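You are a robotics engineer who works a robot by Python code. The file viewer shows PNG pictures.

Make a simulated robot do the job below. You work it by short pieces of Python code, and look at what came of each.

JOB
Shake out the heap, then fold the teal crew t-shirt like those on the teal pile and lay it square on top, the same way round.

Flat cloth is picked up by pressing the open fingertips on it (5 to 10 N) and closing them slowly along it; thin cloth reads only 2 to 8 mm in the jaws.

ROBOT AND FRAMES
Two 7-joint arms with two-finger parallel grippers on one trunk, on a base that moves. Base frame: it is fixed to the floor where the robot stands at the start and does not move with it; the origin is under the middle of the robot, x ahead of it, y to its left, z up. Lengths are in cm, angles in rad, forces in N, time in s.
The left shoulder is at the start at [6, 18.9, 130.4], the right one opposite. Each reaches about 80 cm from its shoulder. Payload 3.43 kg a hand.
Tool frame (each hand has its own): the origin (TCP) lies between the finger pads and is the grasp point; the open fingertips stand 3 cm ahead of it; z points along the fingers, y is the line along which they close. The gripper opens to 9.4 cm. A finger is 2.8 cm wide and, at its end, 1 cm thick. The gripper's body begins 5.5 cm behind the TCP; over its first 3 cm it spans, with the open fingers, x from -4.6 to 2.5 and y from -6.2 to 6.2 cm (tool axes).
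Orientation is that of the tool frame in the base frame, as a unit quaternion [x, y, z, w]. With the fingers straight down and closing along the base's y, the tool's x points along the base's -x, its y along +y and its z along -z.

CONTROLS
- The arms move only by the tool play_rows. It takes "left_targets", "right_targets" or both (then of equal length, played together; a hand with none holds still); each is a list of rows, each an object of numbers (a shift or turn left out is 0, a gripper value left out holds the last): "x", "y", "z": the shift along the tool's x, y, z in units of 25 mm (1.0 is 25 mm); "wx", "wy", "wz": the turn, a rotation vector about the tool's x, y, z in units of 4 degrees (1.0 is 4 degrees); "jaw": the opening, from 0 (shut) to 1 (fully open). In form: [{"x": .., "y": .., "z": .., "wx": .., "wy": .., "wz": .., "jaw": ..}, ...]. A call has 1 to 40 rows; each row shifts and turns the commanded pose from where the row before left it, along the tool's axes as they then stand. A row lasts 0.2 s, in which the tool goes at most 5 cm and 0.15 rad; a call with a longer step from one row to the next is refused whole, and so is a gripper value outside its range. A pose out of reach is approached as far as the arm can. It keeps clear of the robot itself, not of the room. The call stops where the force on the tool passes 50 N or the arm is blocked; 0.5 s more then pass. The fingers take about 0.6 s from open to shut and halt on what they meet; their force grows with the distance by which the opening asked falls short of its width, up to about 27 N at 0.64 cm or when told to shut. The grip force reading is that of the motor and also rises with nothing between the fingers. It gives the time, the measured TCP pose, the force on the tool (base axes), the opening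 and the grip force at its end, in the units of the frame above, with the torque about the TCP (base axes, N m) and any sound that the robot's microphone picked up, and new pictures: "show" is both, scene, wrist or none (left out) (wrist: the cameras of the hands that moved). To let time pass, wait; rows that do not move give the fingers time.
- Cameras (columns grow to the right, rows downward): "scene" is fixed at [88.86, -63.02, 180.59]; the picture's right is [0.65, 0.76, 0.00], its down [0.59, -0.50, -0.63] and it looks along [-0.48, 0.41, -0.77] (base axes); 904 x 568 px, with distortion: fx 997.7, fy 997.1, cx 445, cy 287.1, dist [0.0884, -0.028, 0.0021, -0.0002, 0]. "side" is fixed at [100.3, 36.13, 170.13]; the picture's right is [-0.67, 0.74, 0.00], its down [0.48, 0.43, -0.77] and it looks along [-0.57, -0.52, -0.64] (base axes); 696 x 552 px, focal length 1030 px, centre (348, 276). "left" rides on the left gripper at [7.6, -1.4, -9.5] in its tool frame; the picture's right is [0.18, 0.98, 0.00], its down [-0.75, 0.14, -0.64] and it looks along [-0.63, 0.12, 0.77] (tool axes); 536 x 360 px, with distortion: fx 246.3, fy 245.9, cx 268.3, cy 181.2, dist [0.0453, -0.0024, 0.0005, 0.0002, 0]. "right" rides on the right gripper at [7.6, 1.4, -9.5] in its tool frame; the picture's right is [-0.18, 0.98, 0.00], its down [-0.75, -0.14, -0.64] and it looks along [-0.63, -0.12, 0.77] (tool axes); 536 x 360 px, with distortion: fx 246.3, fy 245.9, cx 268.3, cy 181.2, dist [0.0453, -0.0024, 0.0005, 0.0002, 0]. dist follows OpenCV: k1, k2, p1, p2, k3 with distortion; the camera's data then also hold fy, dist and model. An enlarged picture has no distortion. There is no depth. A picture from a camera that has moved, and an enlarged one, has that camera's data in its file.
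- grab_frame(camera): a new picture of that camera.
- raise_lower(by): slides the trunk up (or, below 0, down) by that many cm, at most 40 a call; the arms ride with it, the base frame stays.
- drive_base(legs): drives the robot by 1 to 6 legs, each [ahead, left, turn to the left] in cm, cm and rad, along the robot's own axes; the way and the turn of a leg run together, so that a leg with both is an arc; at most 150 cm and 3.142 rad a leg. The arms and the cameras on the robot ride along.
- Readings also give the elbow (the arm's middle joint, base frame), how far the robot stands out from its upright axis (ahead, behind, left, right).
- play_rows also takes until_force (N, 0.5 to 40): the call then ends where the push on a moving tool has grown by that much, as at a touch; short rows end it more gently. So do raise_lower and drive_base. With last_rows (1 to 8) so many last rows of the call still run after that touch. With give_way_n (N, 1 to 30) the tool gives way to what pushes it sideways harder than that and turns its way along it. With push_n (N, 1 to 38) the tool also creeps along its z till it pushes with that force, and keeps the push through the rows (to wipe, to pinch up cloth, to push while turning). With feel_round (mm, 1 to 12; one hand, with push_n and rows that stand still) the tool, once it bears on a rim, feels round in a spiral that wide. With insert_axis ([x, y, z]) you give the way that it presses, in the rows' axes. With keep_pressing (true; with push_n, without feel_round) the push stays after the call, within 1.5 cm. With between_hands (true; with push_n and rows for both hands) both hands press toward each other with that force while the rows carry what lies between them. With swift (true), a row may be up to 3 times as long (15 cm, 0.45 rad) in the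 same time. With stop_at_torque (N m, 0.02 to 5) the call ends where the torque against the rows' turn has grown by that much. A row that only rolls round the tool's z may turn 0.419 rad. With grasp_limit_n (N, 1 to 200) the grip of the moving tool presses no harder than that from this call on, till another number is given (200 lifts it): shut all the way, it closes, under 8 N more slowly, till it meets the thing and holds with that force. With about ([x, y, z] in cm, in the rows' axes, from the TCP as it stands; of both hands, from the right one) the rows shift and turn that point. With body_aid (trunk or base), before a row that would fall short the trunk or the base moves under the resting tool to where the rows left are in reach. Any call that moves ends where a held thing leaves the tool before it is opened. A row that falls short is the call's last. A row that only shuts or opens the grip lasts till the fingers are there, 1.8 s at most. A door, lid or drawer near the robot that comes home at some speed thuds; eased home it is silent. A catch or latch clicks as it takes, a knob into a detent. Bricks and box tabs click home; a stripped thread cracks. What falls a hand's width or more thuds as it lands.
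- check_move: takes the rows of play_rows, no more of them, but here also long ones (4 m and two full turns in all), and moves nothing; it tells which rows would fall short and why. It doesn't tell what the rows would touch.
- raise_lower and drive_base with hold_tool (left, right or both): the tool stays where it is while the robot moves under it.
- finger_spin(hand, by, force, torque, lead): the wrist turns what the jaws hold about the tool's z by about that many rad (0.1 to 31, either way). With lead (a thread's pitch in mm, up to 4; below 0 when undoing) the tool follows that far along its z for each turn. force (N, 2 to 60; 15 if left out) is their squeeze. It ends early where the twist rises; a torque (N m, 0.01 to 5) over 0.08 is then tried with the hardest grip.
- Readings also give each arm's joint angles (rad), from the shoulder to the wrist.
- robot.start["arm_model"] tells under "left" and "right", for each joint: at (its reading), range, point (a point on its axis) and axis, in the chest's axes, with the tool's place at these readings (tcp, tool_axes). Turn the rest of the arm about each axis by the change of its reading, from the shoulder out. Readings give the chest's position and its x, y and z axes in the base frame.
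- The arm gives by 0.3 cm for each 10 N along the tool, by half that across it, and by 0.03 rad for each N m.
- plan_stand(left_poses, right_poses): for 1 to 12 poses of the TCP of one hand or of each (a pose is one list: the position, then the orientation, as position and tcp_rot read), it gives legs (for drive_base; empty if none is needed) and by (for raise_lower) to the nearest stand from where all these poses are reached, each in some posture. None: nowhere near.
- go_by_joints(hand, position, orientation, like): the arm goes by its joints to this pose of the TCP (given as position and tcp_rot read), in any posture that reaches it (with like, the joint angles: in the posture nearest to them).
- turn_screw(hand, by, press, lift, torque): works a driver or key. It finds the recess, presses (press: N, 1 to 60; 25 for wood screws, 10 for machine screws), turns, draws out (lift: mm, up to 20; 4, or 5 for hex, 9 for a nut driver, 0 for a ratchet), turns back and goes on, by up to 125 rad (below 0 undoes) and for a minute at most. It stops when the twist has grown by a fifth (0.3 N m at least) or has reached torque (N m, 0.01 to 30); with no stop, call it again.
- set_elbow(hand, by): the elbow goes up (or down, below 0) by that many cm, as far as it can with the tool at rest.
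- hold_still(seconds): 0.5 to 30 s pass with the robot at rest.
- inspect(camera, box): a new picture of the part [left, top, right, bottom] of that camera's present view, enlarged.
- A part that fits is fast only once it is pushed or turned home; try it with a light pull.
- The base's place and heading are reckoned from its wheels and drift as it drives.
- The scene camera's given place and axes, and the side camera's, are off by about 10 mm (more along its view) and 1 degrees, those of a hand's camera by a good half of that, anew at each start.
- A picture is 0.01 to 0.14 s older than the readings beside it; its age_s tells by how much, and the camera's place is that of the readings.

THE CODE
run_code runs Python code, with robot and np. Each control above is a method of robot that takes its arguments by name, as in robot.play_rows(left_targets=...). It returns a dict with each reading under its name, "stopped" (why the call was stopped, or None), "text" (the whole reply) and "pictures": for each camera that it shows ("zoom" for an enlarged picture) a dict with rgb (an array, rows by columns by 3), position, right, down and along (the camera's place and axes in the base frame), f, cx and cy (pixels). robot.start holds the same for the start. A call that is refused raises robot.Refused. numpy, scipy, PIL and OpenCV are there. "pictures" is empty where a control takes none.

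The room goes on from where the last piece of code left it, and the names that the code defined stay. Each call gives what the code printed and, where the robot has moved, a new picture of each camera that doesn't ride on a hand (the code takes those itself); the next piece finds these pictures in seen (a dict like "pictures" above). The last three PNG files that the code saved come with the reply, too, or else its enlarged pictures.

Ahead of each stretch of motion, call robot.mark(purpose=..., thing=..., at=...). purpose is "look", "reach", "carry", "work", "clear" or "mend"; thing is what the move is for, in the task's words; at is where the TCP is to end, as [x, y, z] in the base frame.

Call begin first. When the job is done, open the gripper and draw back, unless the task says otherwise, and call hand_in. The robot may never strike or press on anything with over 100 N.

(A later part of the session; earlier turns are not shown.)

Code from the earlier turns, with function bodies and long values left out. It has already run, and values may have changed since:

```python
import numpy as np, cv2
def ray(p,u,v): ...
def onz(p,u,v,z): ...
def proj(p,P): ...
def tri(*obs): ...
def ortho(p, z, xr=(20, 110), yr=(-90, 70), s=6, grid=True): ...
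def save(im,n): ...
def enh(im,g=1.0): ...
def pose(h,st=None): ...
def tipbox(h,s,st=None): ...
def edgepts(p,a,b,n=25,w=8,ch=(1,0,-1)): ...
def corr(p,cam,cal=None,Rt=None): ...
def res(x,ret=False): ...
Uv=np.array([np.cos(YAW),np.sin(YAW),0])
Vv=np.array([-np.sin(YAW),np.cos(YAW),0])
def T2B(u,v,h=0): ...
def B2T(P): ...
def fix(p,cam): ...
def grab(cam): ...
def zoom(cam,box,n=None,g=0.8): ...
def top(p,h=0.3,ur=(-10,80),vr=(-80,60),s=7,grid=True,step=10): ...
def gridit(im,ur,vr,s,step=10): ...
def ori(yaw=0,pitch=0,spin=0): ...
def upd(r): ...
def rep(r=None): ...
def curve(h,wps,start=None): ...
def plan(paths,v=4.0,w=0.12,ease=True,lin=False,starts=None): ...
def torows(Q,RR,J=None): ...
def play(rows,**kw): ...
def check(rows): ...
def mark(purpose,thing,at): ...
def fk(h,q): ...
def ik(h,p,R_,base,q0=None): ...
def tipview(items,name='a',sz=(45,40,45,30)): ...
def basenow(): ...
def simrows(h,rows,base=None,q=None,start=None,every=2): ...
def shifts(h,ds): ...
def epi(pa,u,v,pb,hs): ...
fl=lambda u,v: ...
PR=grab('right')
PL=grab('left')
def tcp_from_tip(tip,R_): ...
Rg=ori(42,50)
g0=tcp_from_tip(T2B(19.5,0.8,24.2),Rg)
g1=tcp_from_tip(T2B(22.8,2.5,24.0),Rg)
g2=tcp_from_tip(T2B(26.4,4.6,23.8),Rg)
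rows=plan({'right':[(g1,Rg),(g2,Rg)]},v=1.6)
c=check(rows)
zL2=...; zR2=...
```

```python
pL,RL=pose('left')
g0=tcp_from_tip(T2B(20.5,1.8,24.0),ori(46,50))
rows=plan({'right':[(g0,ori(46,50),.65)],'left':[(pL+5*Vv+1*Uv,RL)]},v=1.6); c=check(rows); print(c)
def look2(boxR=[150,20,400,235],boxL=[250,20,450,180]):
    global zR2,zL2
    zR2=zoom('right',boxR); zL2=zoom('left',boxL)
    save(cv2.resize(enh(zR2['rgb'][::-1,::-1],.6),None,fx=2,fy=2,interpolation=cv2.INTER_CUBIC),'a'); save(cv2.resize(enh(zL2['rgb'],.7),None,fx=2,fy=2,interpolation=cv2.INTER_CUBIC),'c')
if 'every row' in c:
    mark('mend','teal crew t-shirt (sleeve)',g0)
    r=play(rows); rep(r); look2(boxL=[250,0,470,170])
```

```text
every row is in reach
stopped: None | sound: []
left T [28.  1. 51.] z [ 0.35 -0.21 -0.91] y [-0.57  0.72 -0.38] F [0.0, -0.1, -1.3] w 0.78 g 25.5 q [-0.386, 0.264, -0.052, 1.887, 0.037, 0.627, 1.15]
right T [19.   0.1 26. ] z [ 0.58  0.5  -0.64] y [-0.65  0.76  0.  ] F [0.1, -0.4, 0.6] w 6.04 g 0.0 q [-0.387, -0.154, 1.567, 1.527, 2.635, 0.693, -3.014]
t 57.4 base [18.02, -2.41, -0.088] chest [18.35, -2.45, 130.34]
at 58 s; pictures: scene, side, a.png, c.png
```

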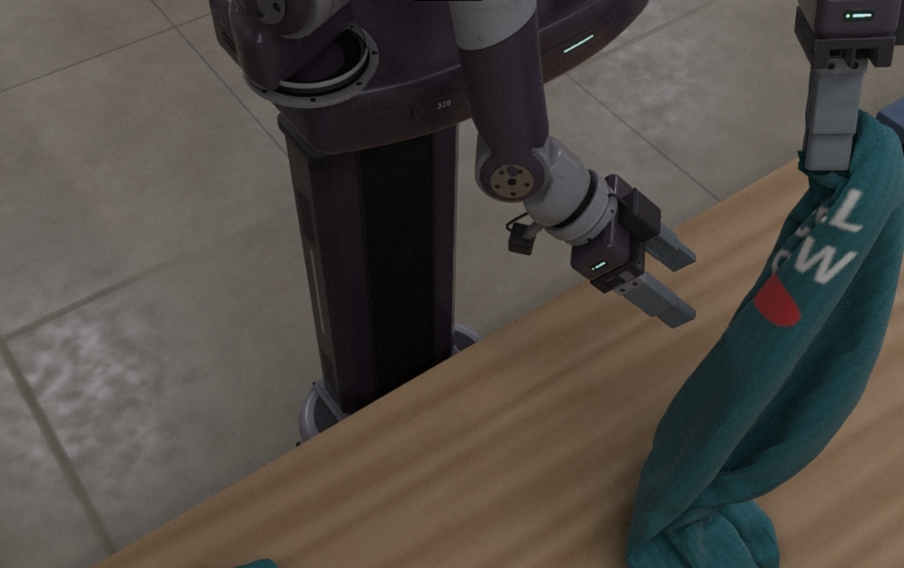

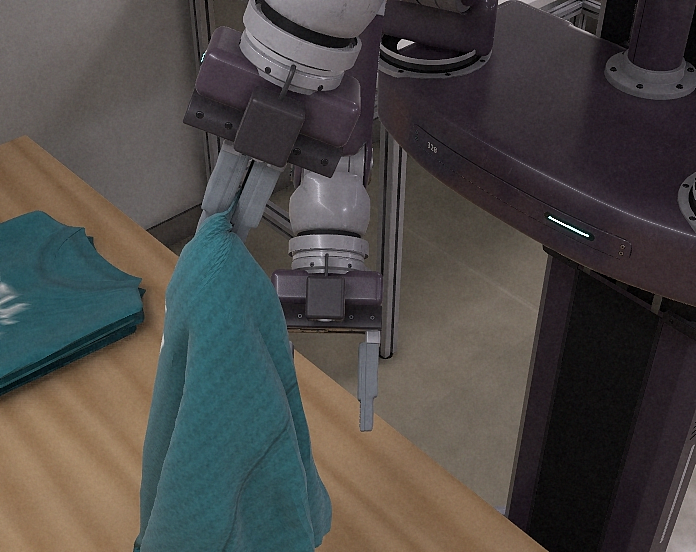

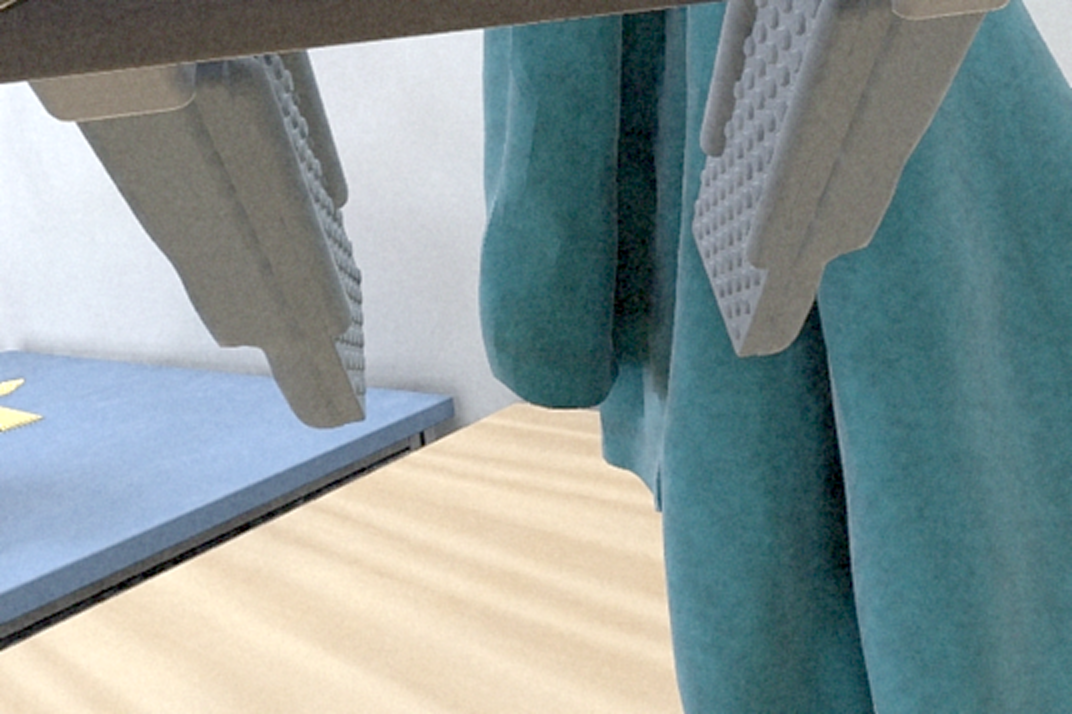

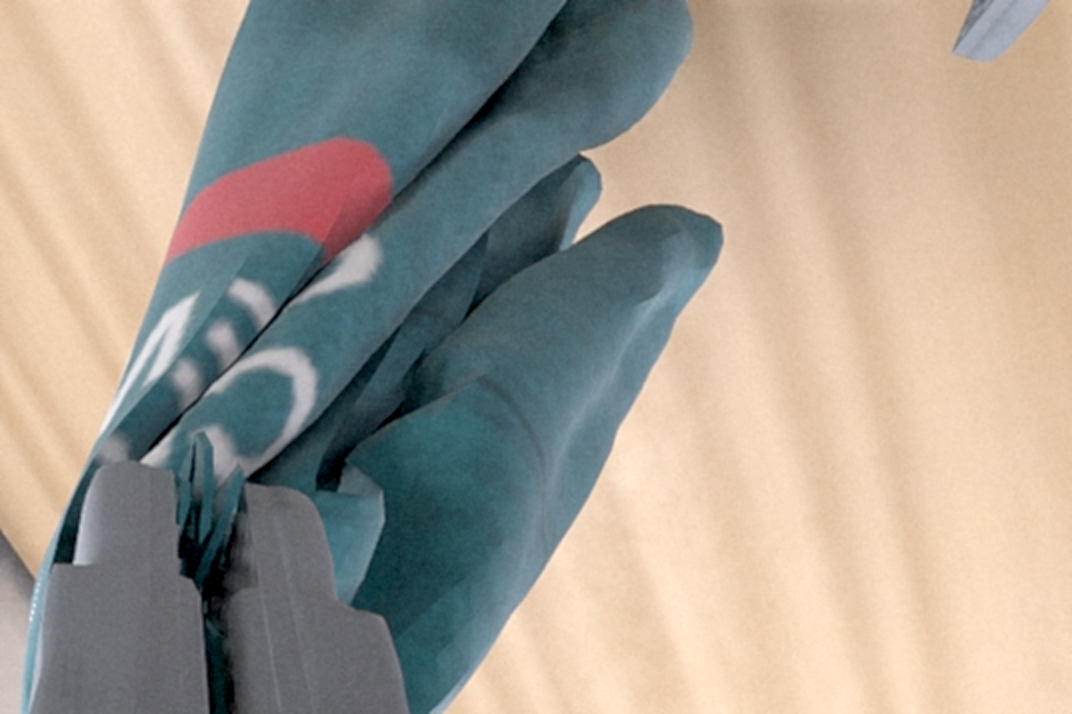

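```python
X,e=tri((zR2,*fl(560,407)),(zL2,670/2,207/2)); print(B2T(X),e)
print('cam',B2T(zR2['position']))
for uv in((480,300),(612,300),(645,300),(675,300),(618,100),(690,100)):
    o,d=ray(zR2,*fl(*uv)); print(uv,[B2T(o+d*t).round(1).tolist() for t in(14,17,19,21,23)])
save(np.hstack([gridit(enh(top(zL2,h,(14,38),(-10,16),18,False),.6),(14,38),(-10,16),18,2) for h in(21,24)]),'b')
print([B2T(q).round(1) for q in tipbox('right',-1)],[B2T(q).round(1) for q in tipbox('right',1)])
```

```text
[25.611  5.599 20.149] [0.35, 0.35]
cam [ 9.622 -7.849 26.17 ]
(480, 300) [[19.3, 2.0, 24.2], [21.4, 4.1, 23.7], [22.8, 5.6, 23.5], [24.2, 7.0, 23.2], [25.6, 8.4, 22.9]]
(612, 300) [[20.7, 0.4, 23.9], [23.1, 2.1, 23.4], [24.7, 3.3, 23.0], [26.3, 4.5, 22.7], [27.9, 5.6, 22.4]]
(645, 300) [[21.0, -0.1, 23.8], [23.5, 1.6, 23.3], [25.1, 2.7, 23.0], [26.7, 3.8, 22.6], [28.4, 4.9, 22.3]]
(675, 300) [[21.3, -0.5, 23.7], [23.8, 1.1, 23.2], [25.5, 2.1, 22.9], [27.1, 3.2, 22.5], [28.8, 4.2, 22.2]]
(618, 100) [[21.2, -0.0, 27.2], [23.7, 1.7, 27.4], [25.3, 2.8, 27.5], [27.0, 3.9, 27.7], [28.6, 5.0, 27.8]]
(690, 100) [[21.8, -1.0, 27.0], [24.4, 0.5, 27.2], [26.2, 1.4, 27.3], [27.9, 2.4, 27.4], [29.6, 3.4, 27.5]]
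[array([23.3,  0.3, 25.1]), array([22.1, -1. , 23. ]), array([22.8, -1.6, 23. ]), array([24.1, -0.4, 25.1])] [array([19. ,  4.5, 25.1]), array([17.7,  3.2, 23. ]), array([17. ,  3.9, 23. ]), array([18.3,  5.2, 25.1])]
at 58 s; pictures: b.png
```

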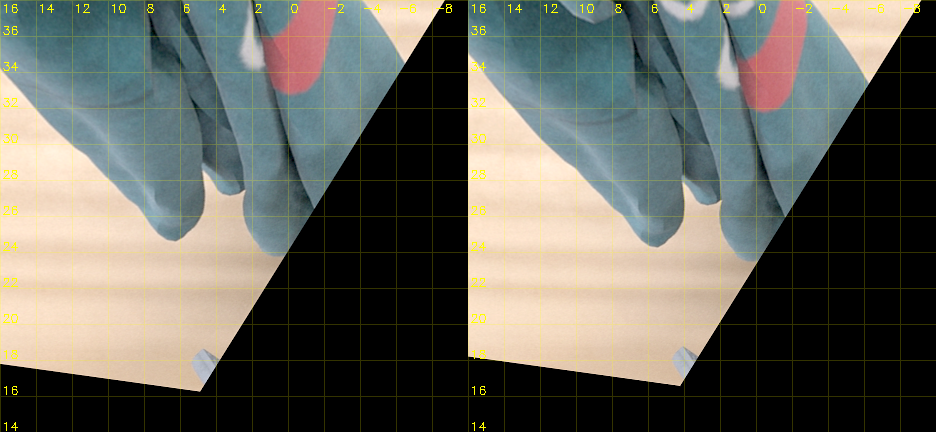

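```python
Rg=ori(44,50); a=np.radians(44); off=3.02*np.array([-np.sin(a),np.cos(a)])
def gp(u,v,h): return tcp_from_tip(T2B(u+off[0],v+off[1],h),Rg)
rows=plan({'right':[(gp(24.6,2.2,23.8),Rg),(gp(28.2,4.3,23.6),Rg)]},v=1.5); c=check(rows); print(c)
if 'every row' in c:
    mark('reach','teal crew t-shirt (sleeve)',gp(29,5,23.6))
    r=play(rows); rep(r); look2(boxL=[250,0,470,170])
```

```text
every row is in reach
stopped: None | sound: []
left T [28.  1. 51.] z [ 0.35 -0.21 -0.91] y [-0.57  0.73 -0.38] F [0.1, -0.1, -1.1] w 0.78 g 25.3 q [-0.386, 0.262, -0.052, 1.888, 0.037, 0.627, 1.15]
right T [24.4  4.9 25.5] z [ 0.59  0.48 -0.64] y [-0.63  0.78 -0.  ] F [0.1, -0.1, 0.8] w 6.04 g 0.1 q [-0.48, 0.065, 1.478, 1.255, 2.707, 0.55, -2.957]
t 60.9 base [18.02, -2.41, -0.088] chest [18.38, -2.43, 130.34]
at 61 s; pictures: scene, side, a.png, c.png
```

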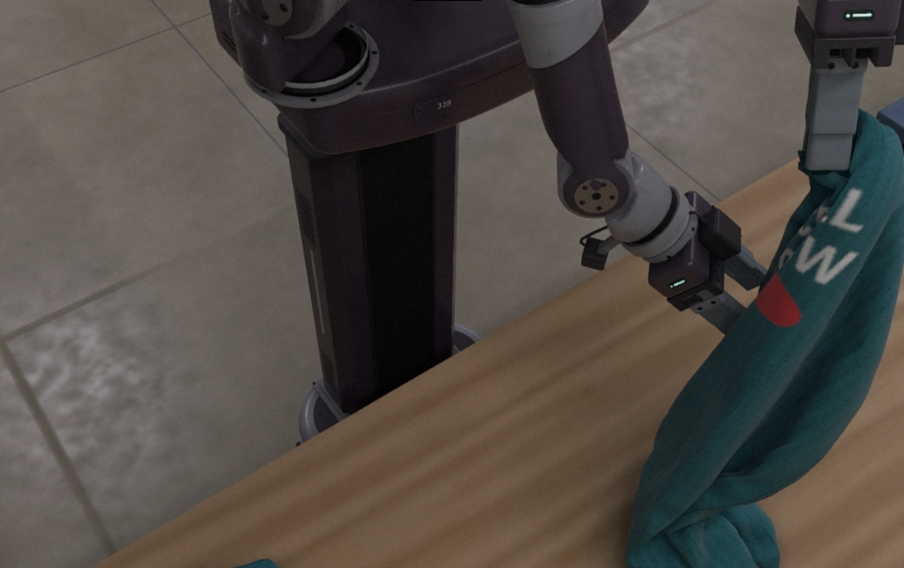

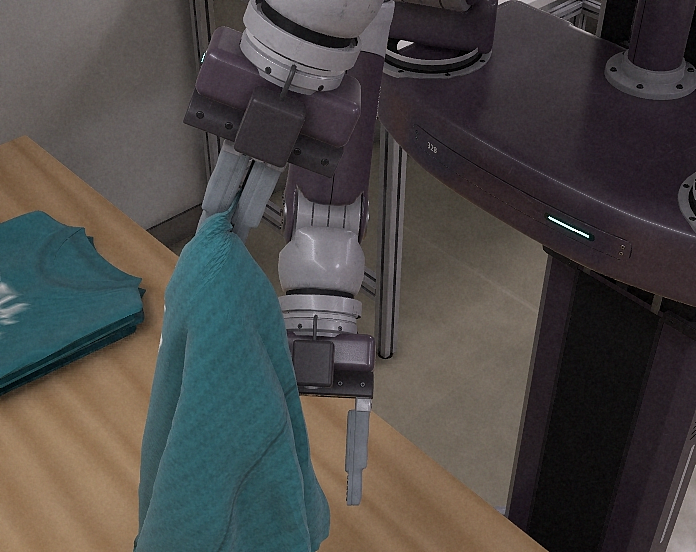

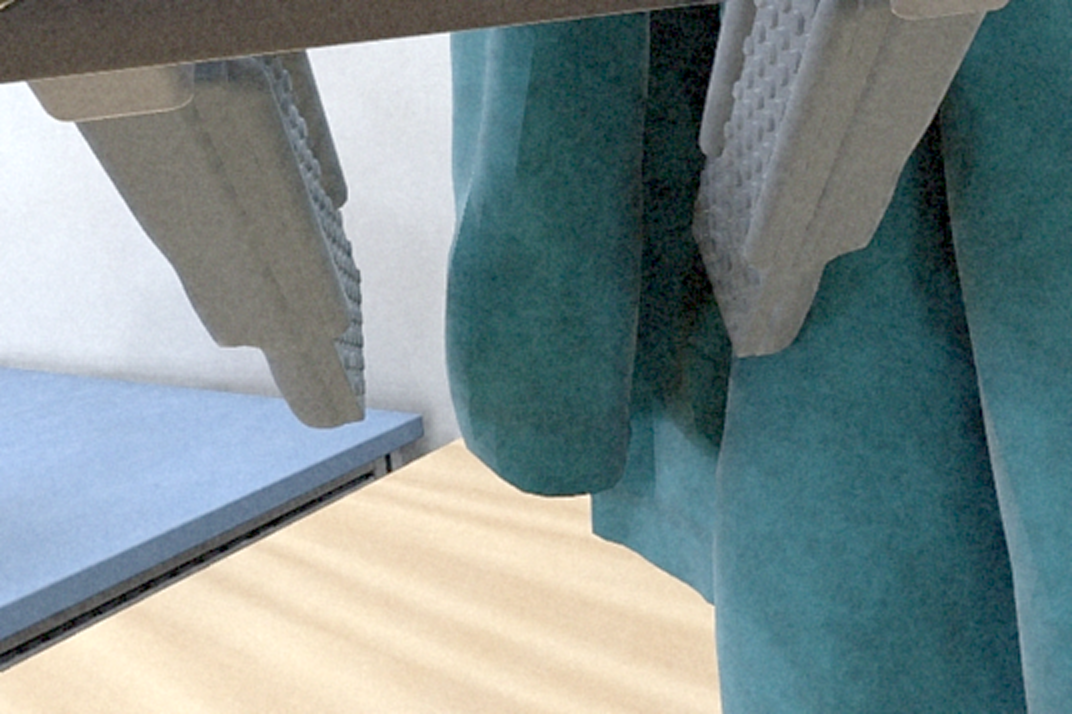

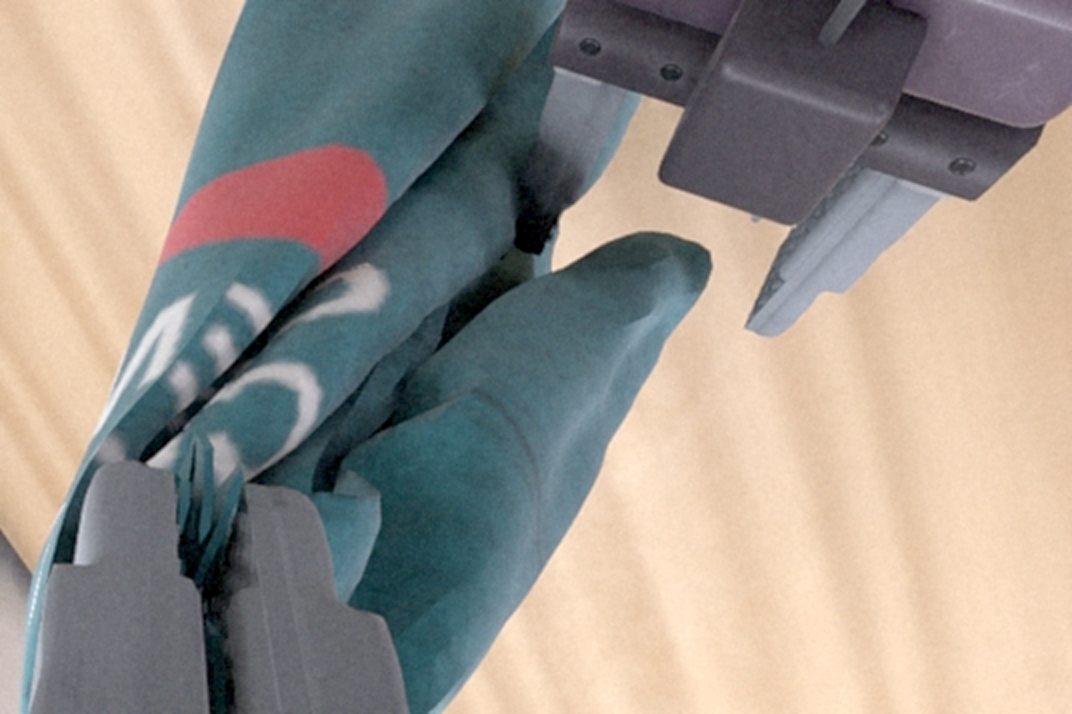

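```python
rows=plan({'right':[(gp(30.3,6.7,22.8),Rg)]},v=1.3); c=check(rows); print(c)
if 'every row' in c:
    r=play(rows); rep(r); look2(boxL=[250,0,470,170])
    save(cv2.resize(enh(zL2['rgb'],.7),None,fx=1.5,fy=1.5,interpolation=cv2.INTER_CUBIC),'b')
```

```text
every row is in reach
stopped: None | sound: []
left T [28.  1. 51.] z [ 0.35 -0.21 -0.91] y [-0.57  0.73 -0.38] F [0.2, -0.3, -1.2] w 0.78 g 24.9 q [-0.387, 0.26, -0.059, 1.885, 0.037, 0.639, 1.15]
right T [26.5  7.3 24.8] z [ 0.6   0.48 -0.65] y [-0.62  0.78  0.  ] F [0.0, -0.5, 0.9] w 6.04 g 0.1 q [-0.522, 0.157, 1.464, 1.103, 2.724, 0.473, -2.923]
t 62.3 base [18.02, -2.41, -0.088] chest [18.35, -2.45, 129.98]
at 63 s; pictures: scene, side, a.png, c.png, b.png
```

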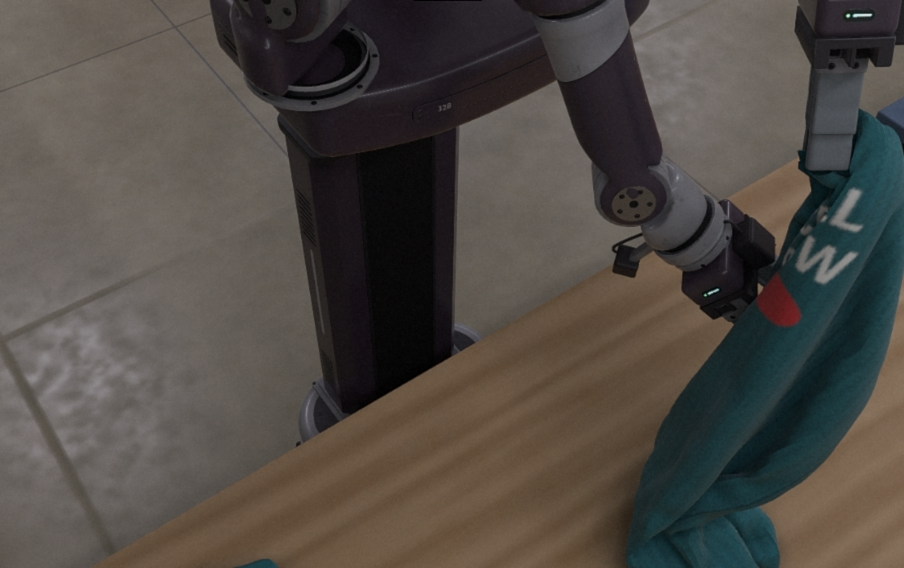

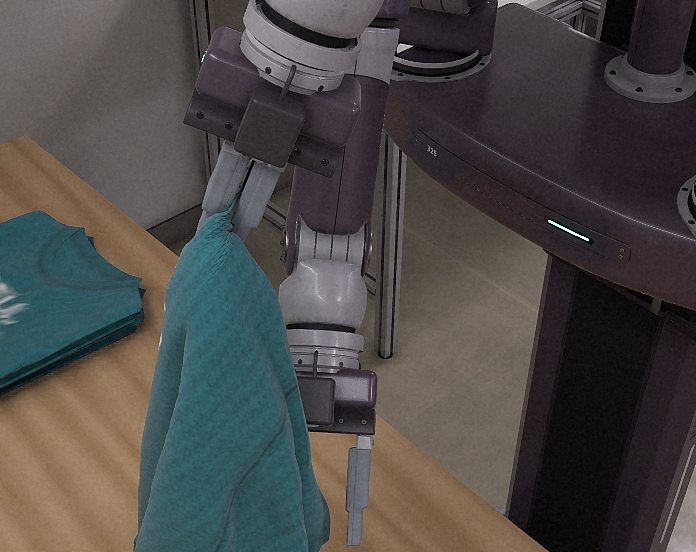

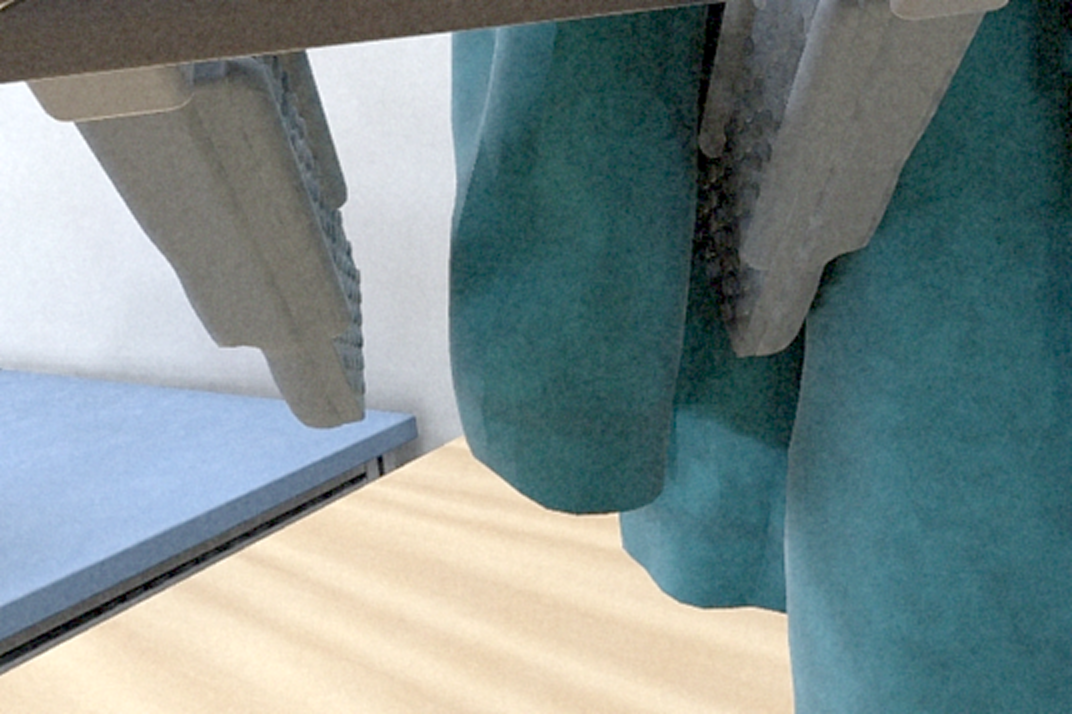

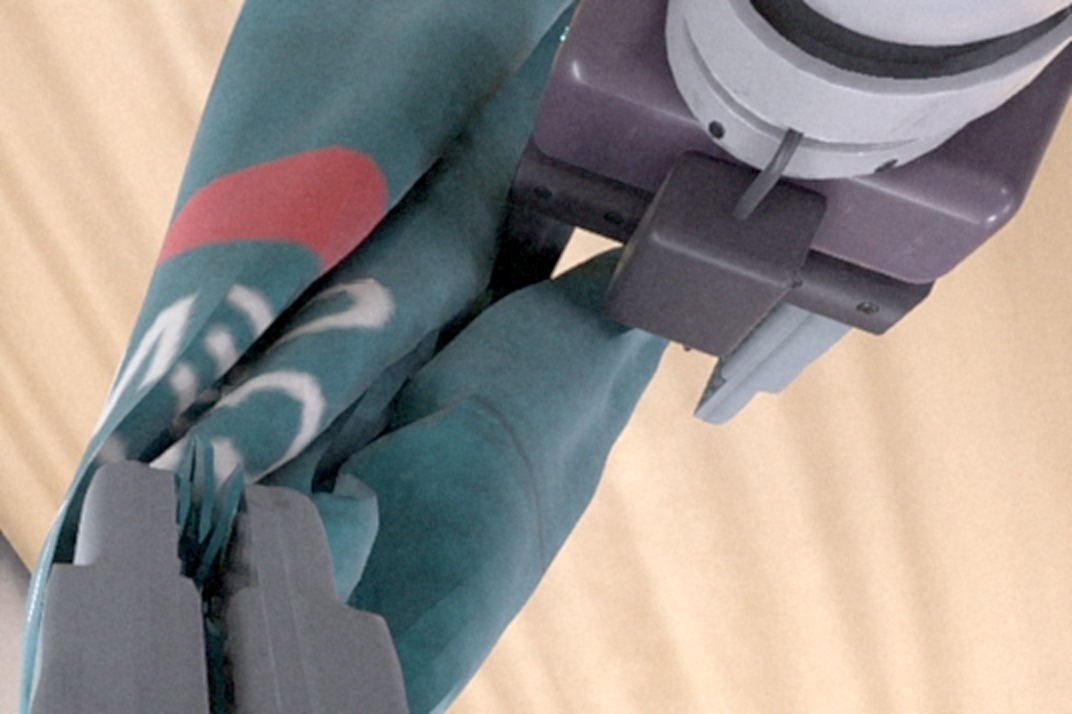

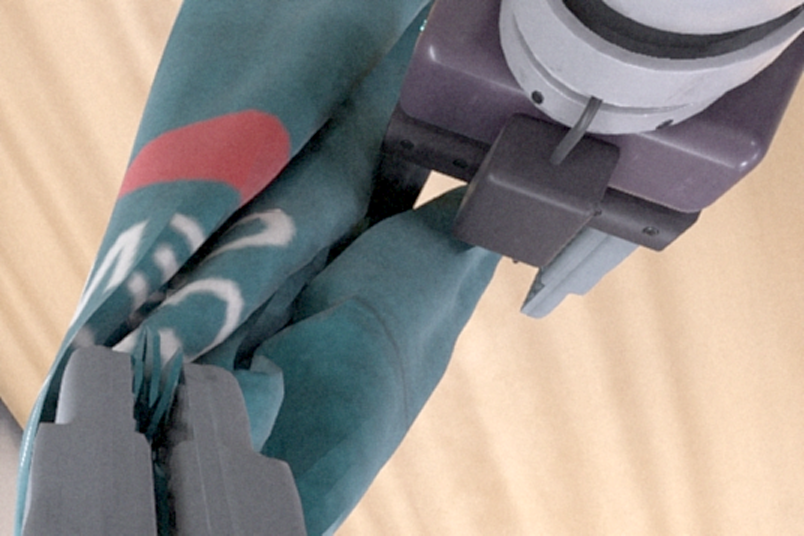

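```python
r=play({'right':[{'jaw':j,'z':z} for j,z in((.5,.12),(.35,.12),(.2,0),(0.05,0),(0,0),(0,0))]}); rep(r); look2(boxL=[250,0,470,170])
```

```text
stopped: None | sound: []
left T [28.  1. 51.] z [ 0.35 -0.21 -0.91] y [-0.57  0.73 -0.38] F [0.2, -0.2, -1.3] w 0.78 g 25.3 q [-0.387, 0.26, -0.059, 1.885, 0.037, 0.637, 1.15]
right T [26.8  7.6 24.3] z [ 0.6   0.48 -0.65] y [-0.62  0.78 -0.  ] F [0.1, -0.2, 0.9] w 0.7 g 20.2 q [-0.525, 0.187, 1.456, 1.075, 2.73, 0.466, -2.929]
t 65.3 base [18.02, -2.41, -0.088] chest [18.37, -2.44, 129.98]
at 65 s; pictures: scene, side, a.png, c.png
```

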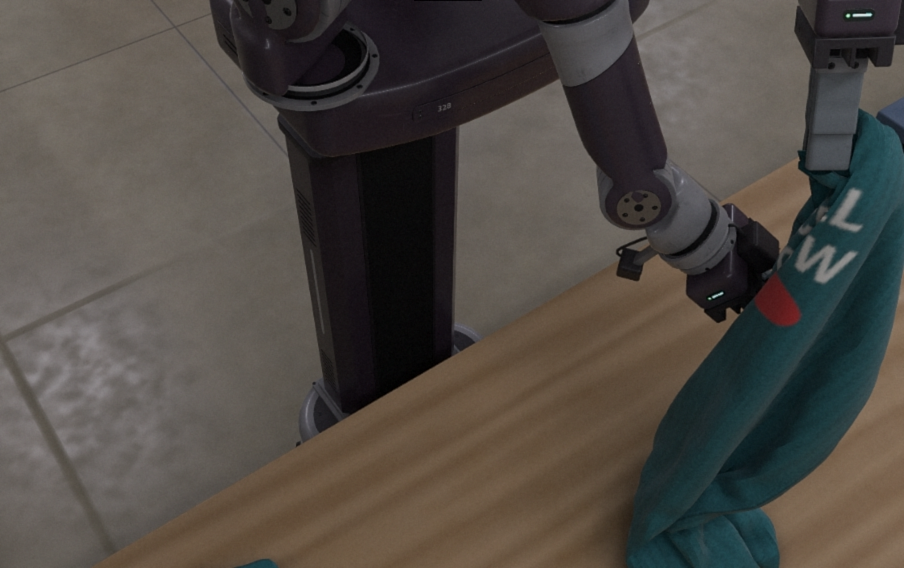

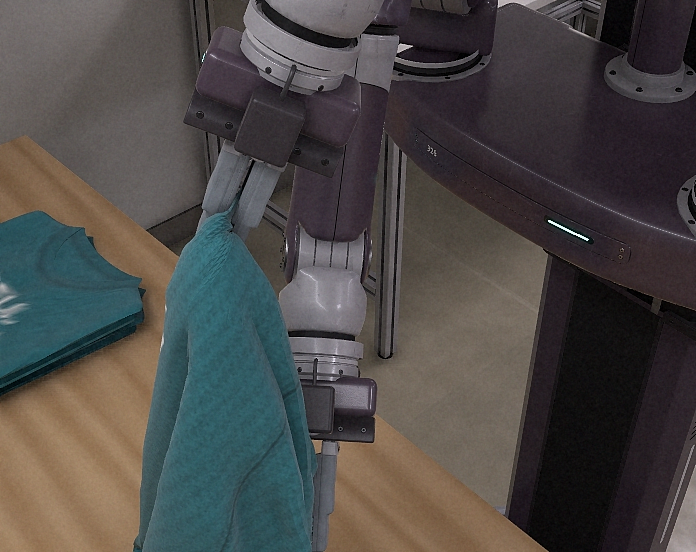

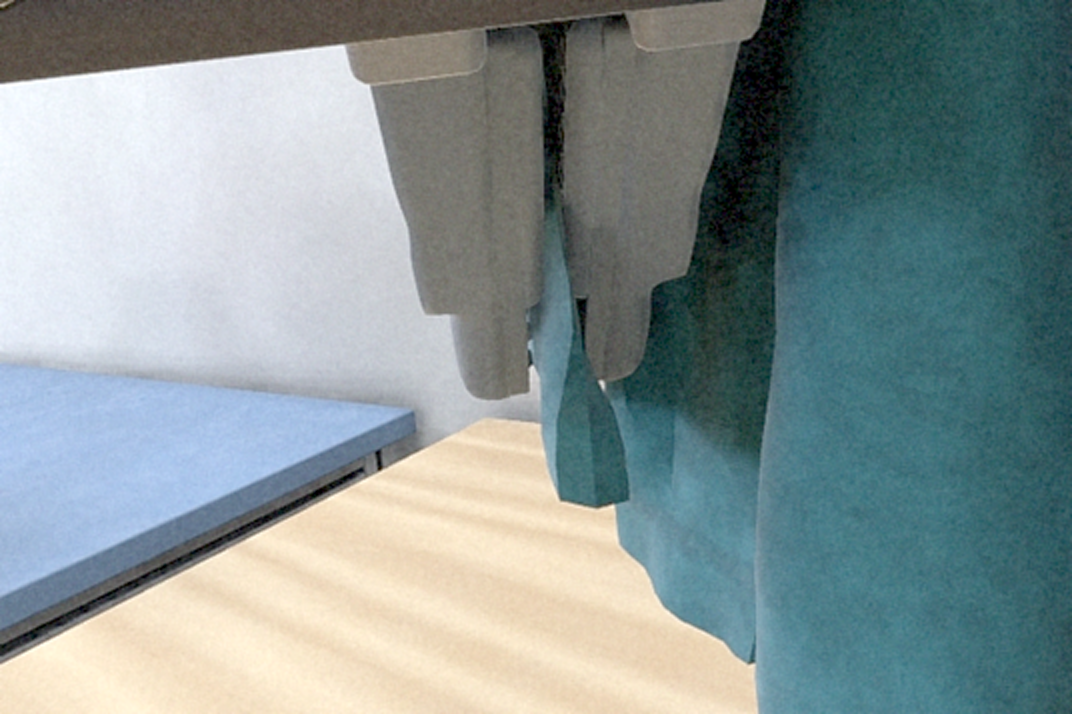

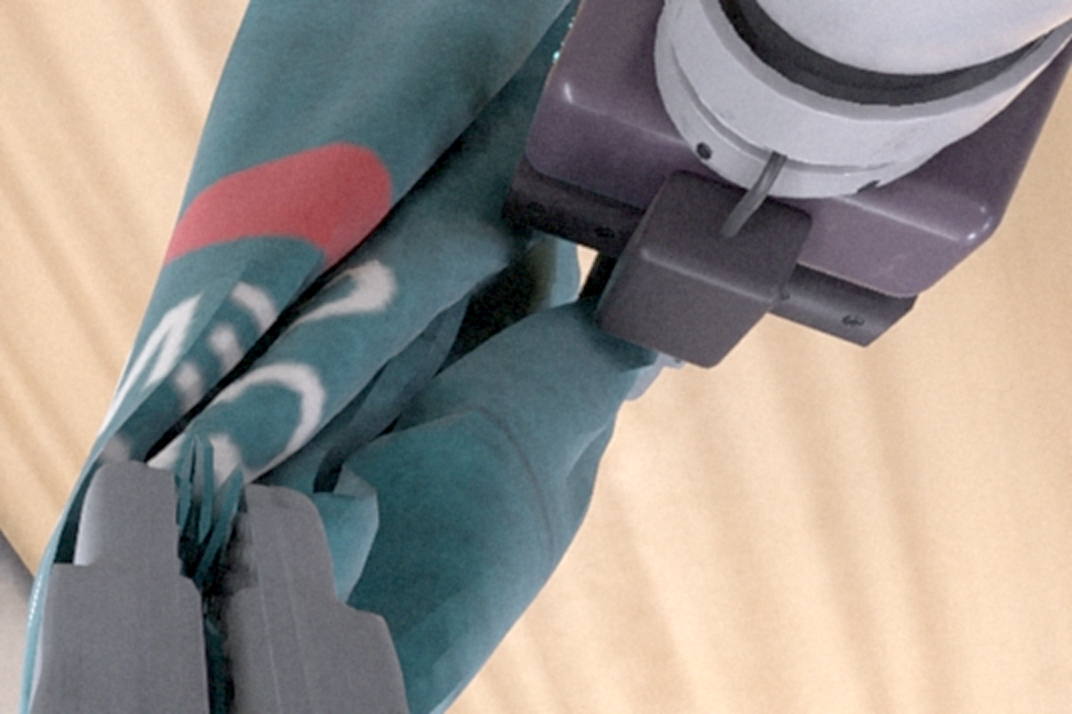

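```python
wl=[(T2B(35,5,47),ori(-18,30,60)),(T2B(43,11,33),ori(-10,35,40))]
wr=[(T2B(25,4,27),ori(50,30)),(T2B(25,-2,37),ori(35,14))]
rows=plan({'left':wl,'right':wr},v=3,w=.11); c=check(rows); print(len(rows['left']),c)
simrows('right',rows['right'],every=2);simrows('left',rows['left'],every=4)
```

```text
11 every row is in reach
0 [27.  7. 25.] [-0.51  0.18  1.43  1.11  2.67  0.43 -2.89] 0.0
2 [25.  5. 26.] [-0.48  0.21  1.14  1.37  2.33  0.29 -2.64] 0.0
4 [25.  3. 28.] [-0.46  0.41  0.62  1.73  1.94  0.19 -2.28] 0.0
6 [25.  1. 31.] [-0.44  0.63  0.03  2.08  1.35  0.13 -1.63] 0.0
8 [25. -1. 34.] [-0.42  0.61 -0.14  2.13  0.3   0.26 -0.52] 0.0
10 [25. -2. 37.] [-0.41  0.58 -0.18  2.11  0.13  0.4  -0.31] 0.0
0 [29.  1. 51.] [-0.37  0.28 -0.06  1.87  0.04  0.62  1.13] 0.0
4 [36.  6. 46.] [-0.24  0.45 -0.    1.78  0.08  0.39  0.88] 0.0
8 [42. 10. 37.] [-0.14  0.68  0.09  1.65  0.22  0.14  0.49] 0.0
10 [43. 11. 33.] [-0.12  0.69  0.27  1.51  0.42  0.08  0.23] 0.0
at 65 s; pictures: scene, side
```

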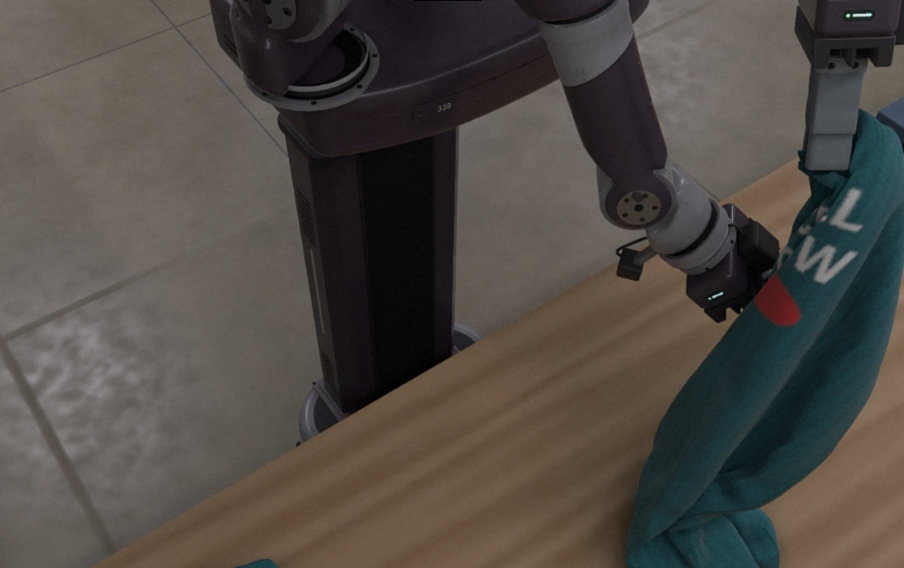

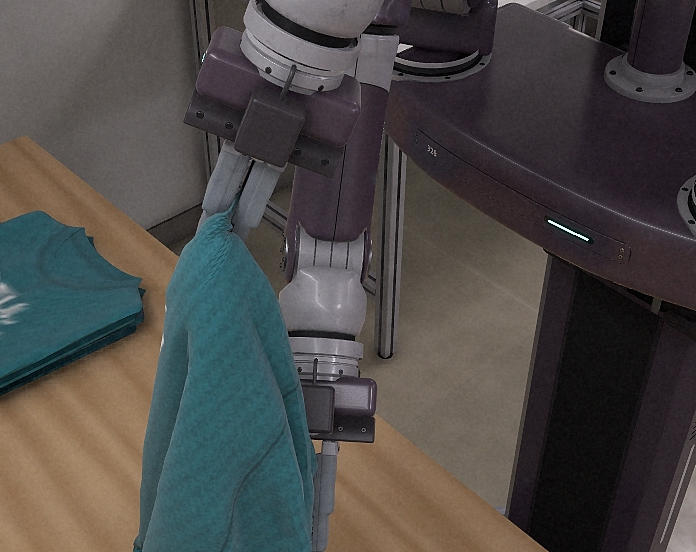

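```python
mark('work','shake out the heap',wl[-1][0])
r=play(rows); rep(r)
def hands(n='c',g=.7):
    global PL,PR
    PL=grab('left');PR=grab('right')
    save(cv2.resize(np.vstack([enh(PL['rgb'][::-1,::-1],g),enh(PR['rgb'][::-1,::-1],g)]),None,fx=1.6,fy=1.6,interpolation=cv2.INTER_CUBIC),n)
hands()
```

```text
stopped: None | sound: []
left T [42.8 11.  33. ] z [ 0.55 -0.15 -0.82] y [-0.31  0.88 -0.37] F [-4.5, -3.8, 2.0] w 0.78 g 24.6 q [-0.115, 0.668, 0.284, 1.513, 0.447, 0.08, 0.208]
right T [25.1 -2.  36.9] z [ 0.21  0.11 -0.97] y [-0.5   0.87 -0.  ] F [5.1, 3.8, -3.1] w 0.7 g 20.4 q [-0.415, 0.621, -0.251, 2.14, 0.11, 0.398, -0.291]
t 68.0 base [18.02, -2.41, -0.088] chest [18.47, -2.43, 130.26]
at 69 s; pictures: scene, side, c.png
```

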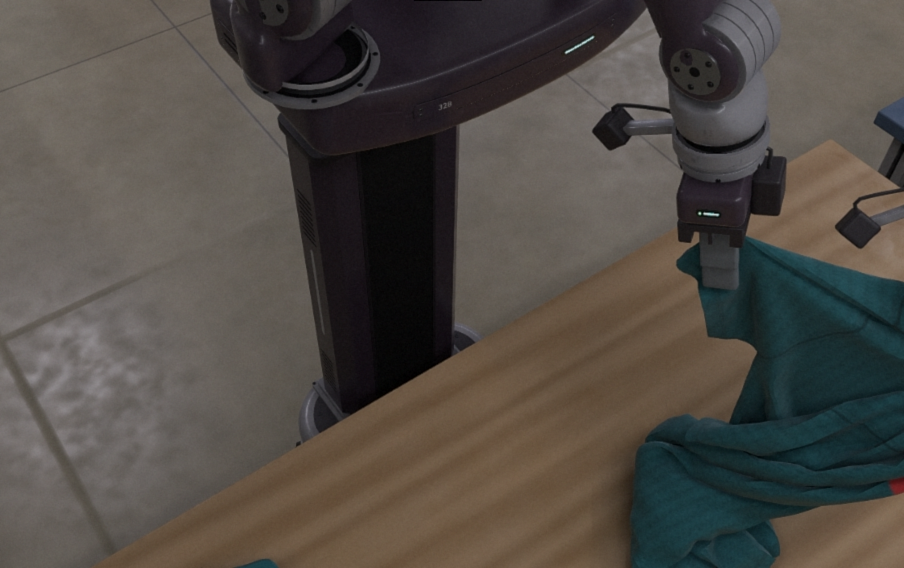

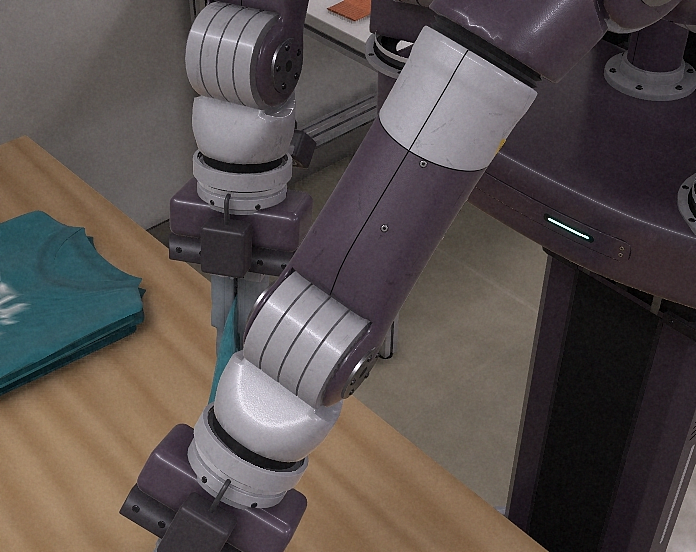

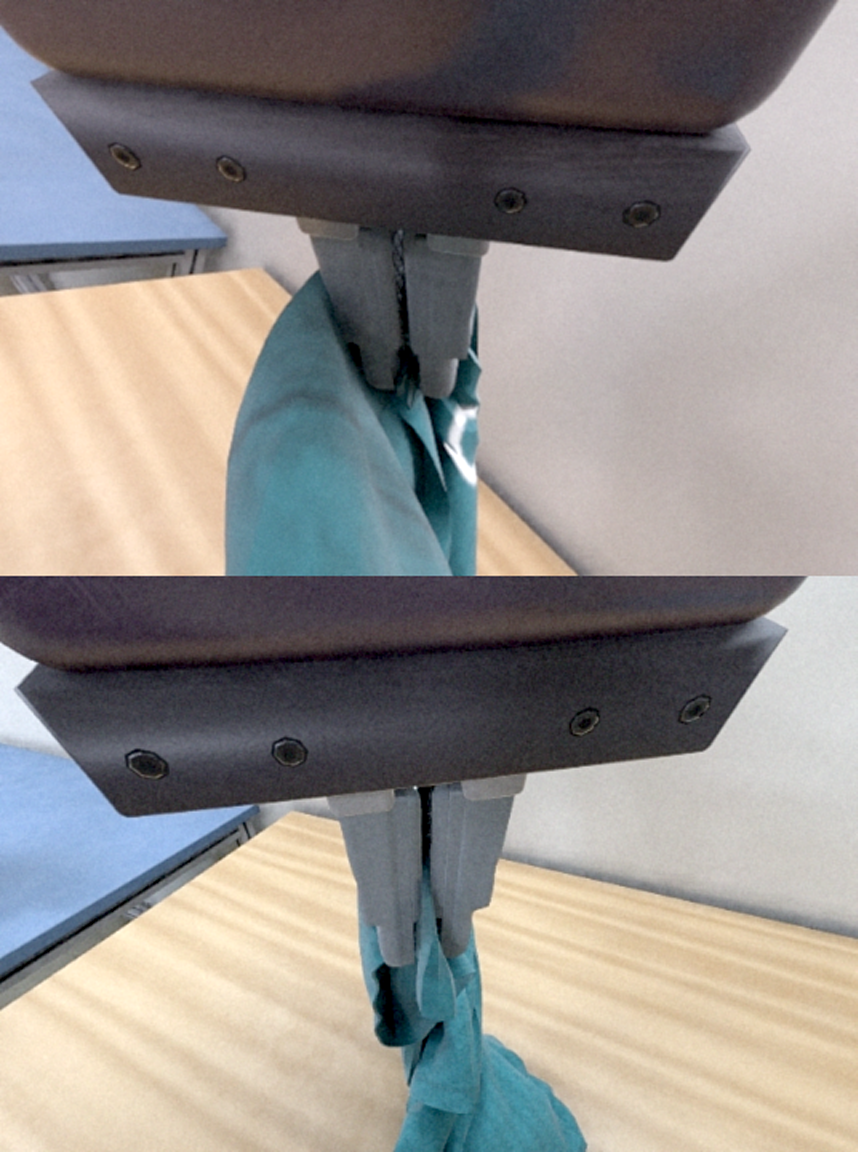

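```python
pL,RL=pose('left')
mark('clear','teal crew t-shirt (collar)',T2B(30,26,42))
r=play({'left':[{'jaw':.35},{'jaw':.6},{'jaw':.6}]}); rep(r)
wl=[(pL-7*RL.apply([0,0,1])+[0,0,2],RL,.7),(T2B(28,28,42),ori(-45,15,0),1.0)]
rows=plan({'left':wl},v=4,w=.13); c=check(rows); print(c)
if 'every row' in c:
    r=play(rows); rep(r)
hands()
```

```text
stopped: None | sound: []
left T [42.8 11.  33. ] z [ 0.54 -0.15 -0.83] y [-0.32  0.87 -0.37] F [0.2, 0.0, -0.2] w 5.69 g 0.1 q [-0.113, 0.67, 0.283, 1.513, 0.443, 0.084, 0.215]
right T [25.1 -2.1 37. ] z [ 0.21  0.12 -0.97] y [-0.5   0.87 -0.  ] F [0.1, 0.1, -0.5] w 0.7 g 20.1 q [-0.412, 0.614, -0.251, 2.147, 0.117, 0.394, -0.302]
t 70.1 base [18.02, -2.41, -0.088] chest [18.48, -2.44, 130.26]
every row is in reach
stopped: None | sound: []
left T [28.2 28.  41.9] z [ 0.18 -0.2  -0.96] y [0.77 0.64 0.01] F [0.1, 0.1, 0.3] w 9.4 g 0.2 q [0.349, 0.258, 0.375, 1.627, 0.339, 0.784, -1.365]
right T [25. -2. 37.] z [ 0.21  0.12 -0.97] y [-0.5   0.87 -0.  ] F [0.0, -0.1, -0.4] w 0.7 g 20.3 q [-0.414, 0.616, -0.251, 2.145, 0.119, 0.394, -0.302]
t 74.1 base [18.02, -2.41, -0.088] chest [18.42, -2.35, 130.27]
at 74 s; pictures: scene, side, c.png
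```

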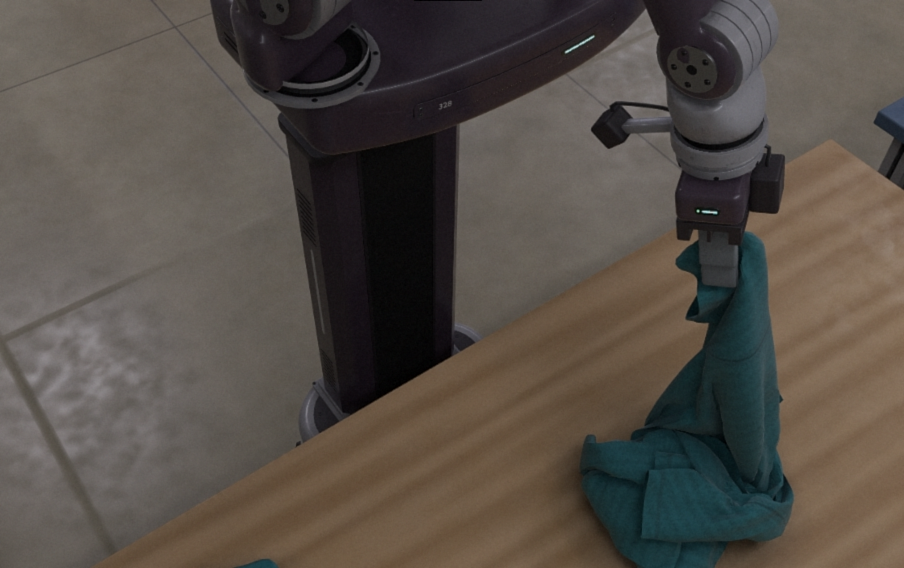

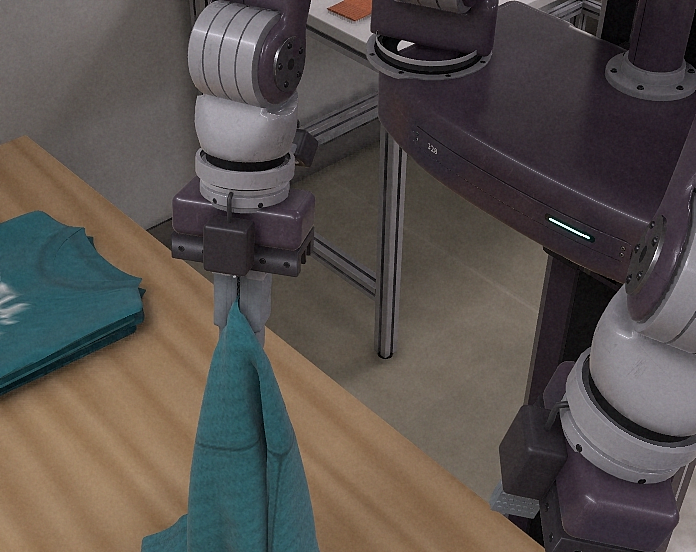

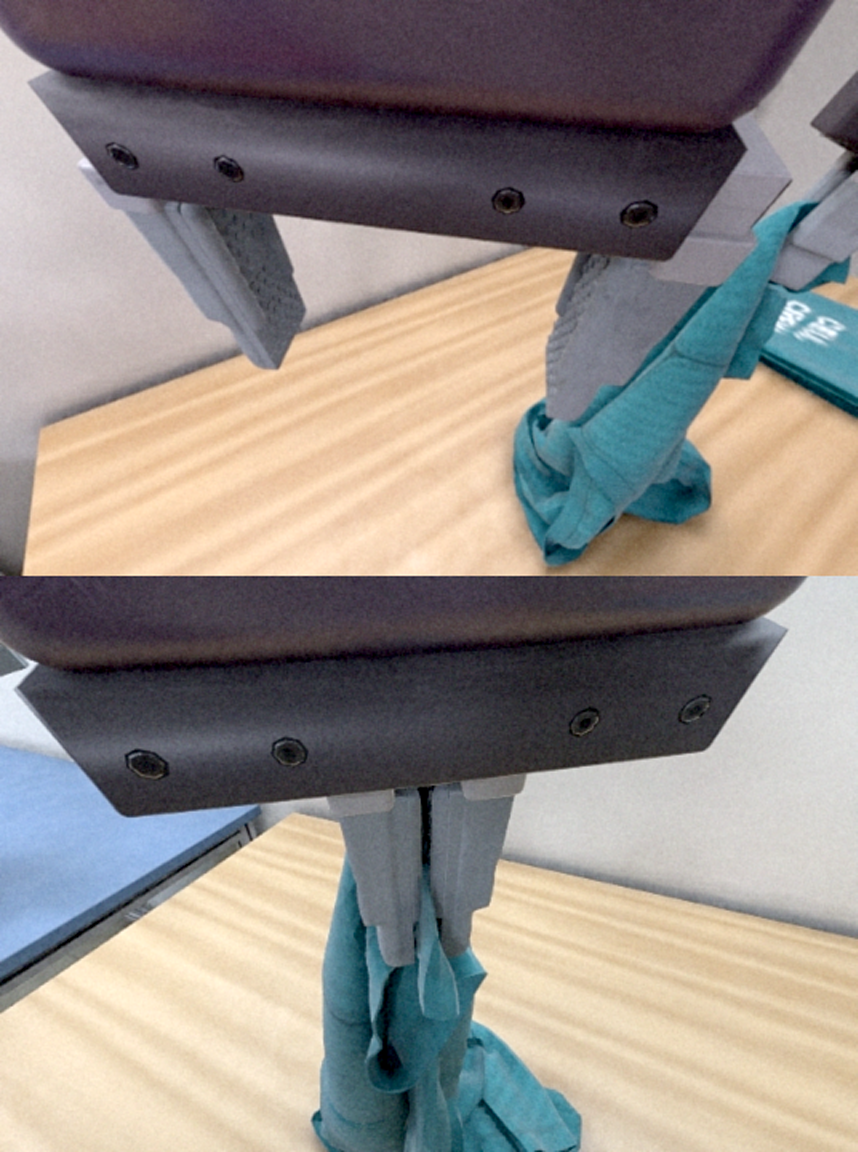

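```python
A=zoom('scene',[560,400,820,568],'a',.6); B=zoom('scene',[630,220,830,450],'b',.6)
```

```text
at 74 s; pictures: a.png, b.png
```

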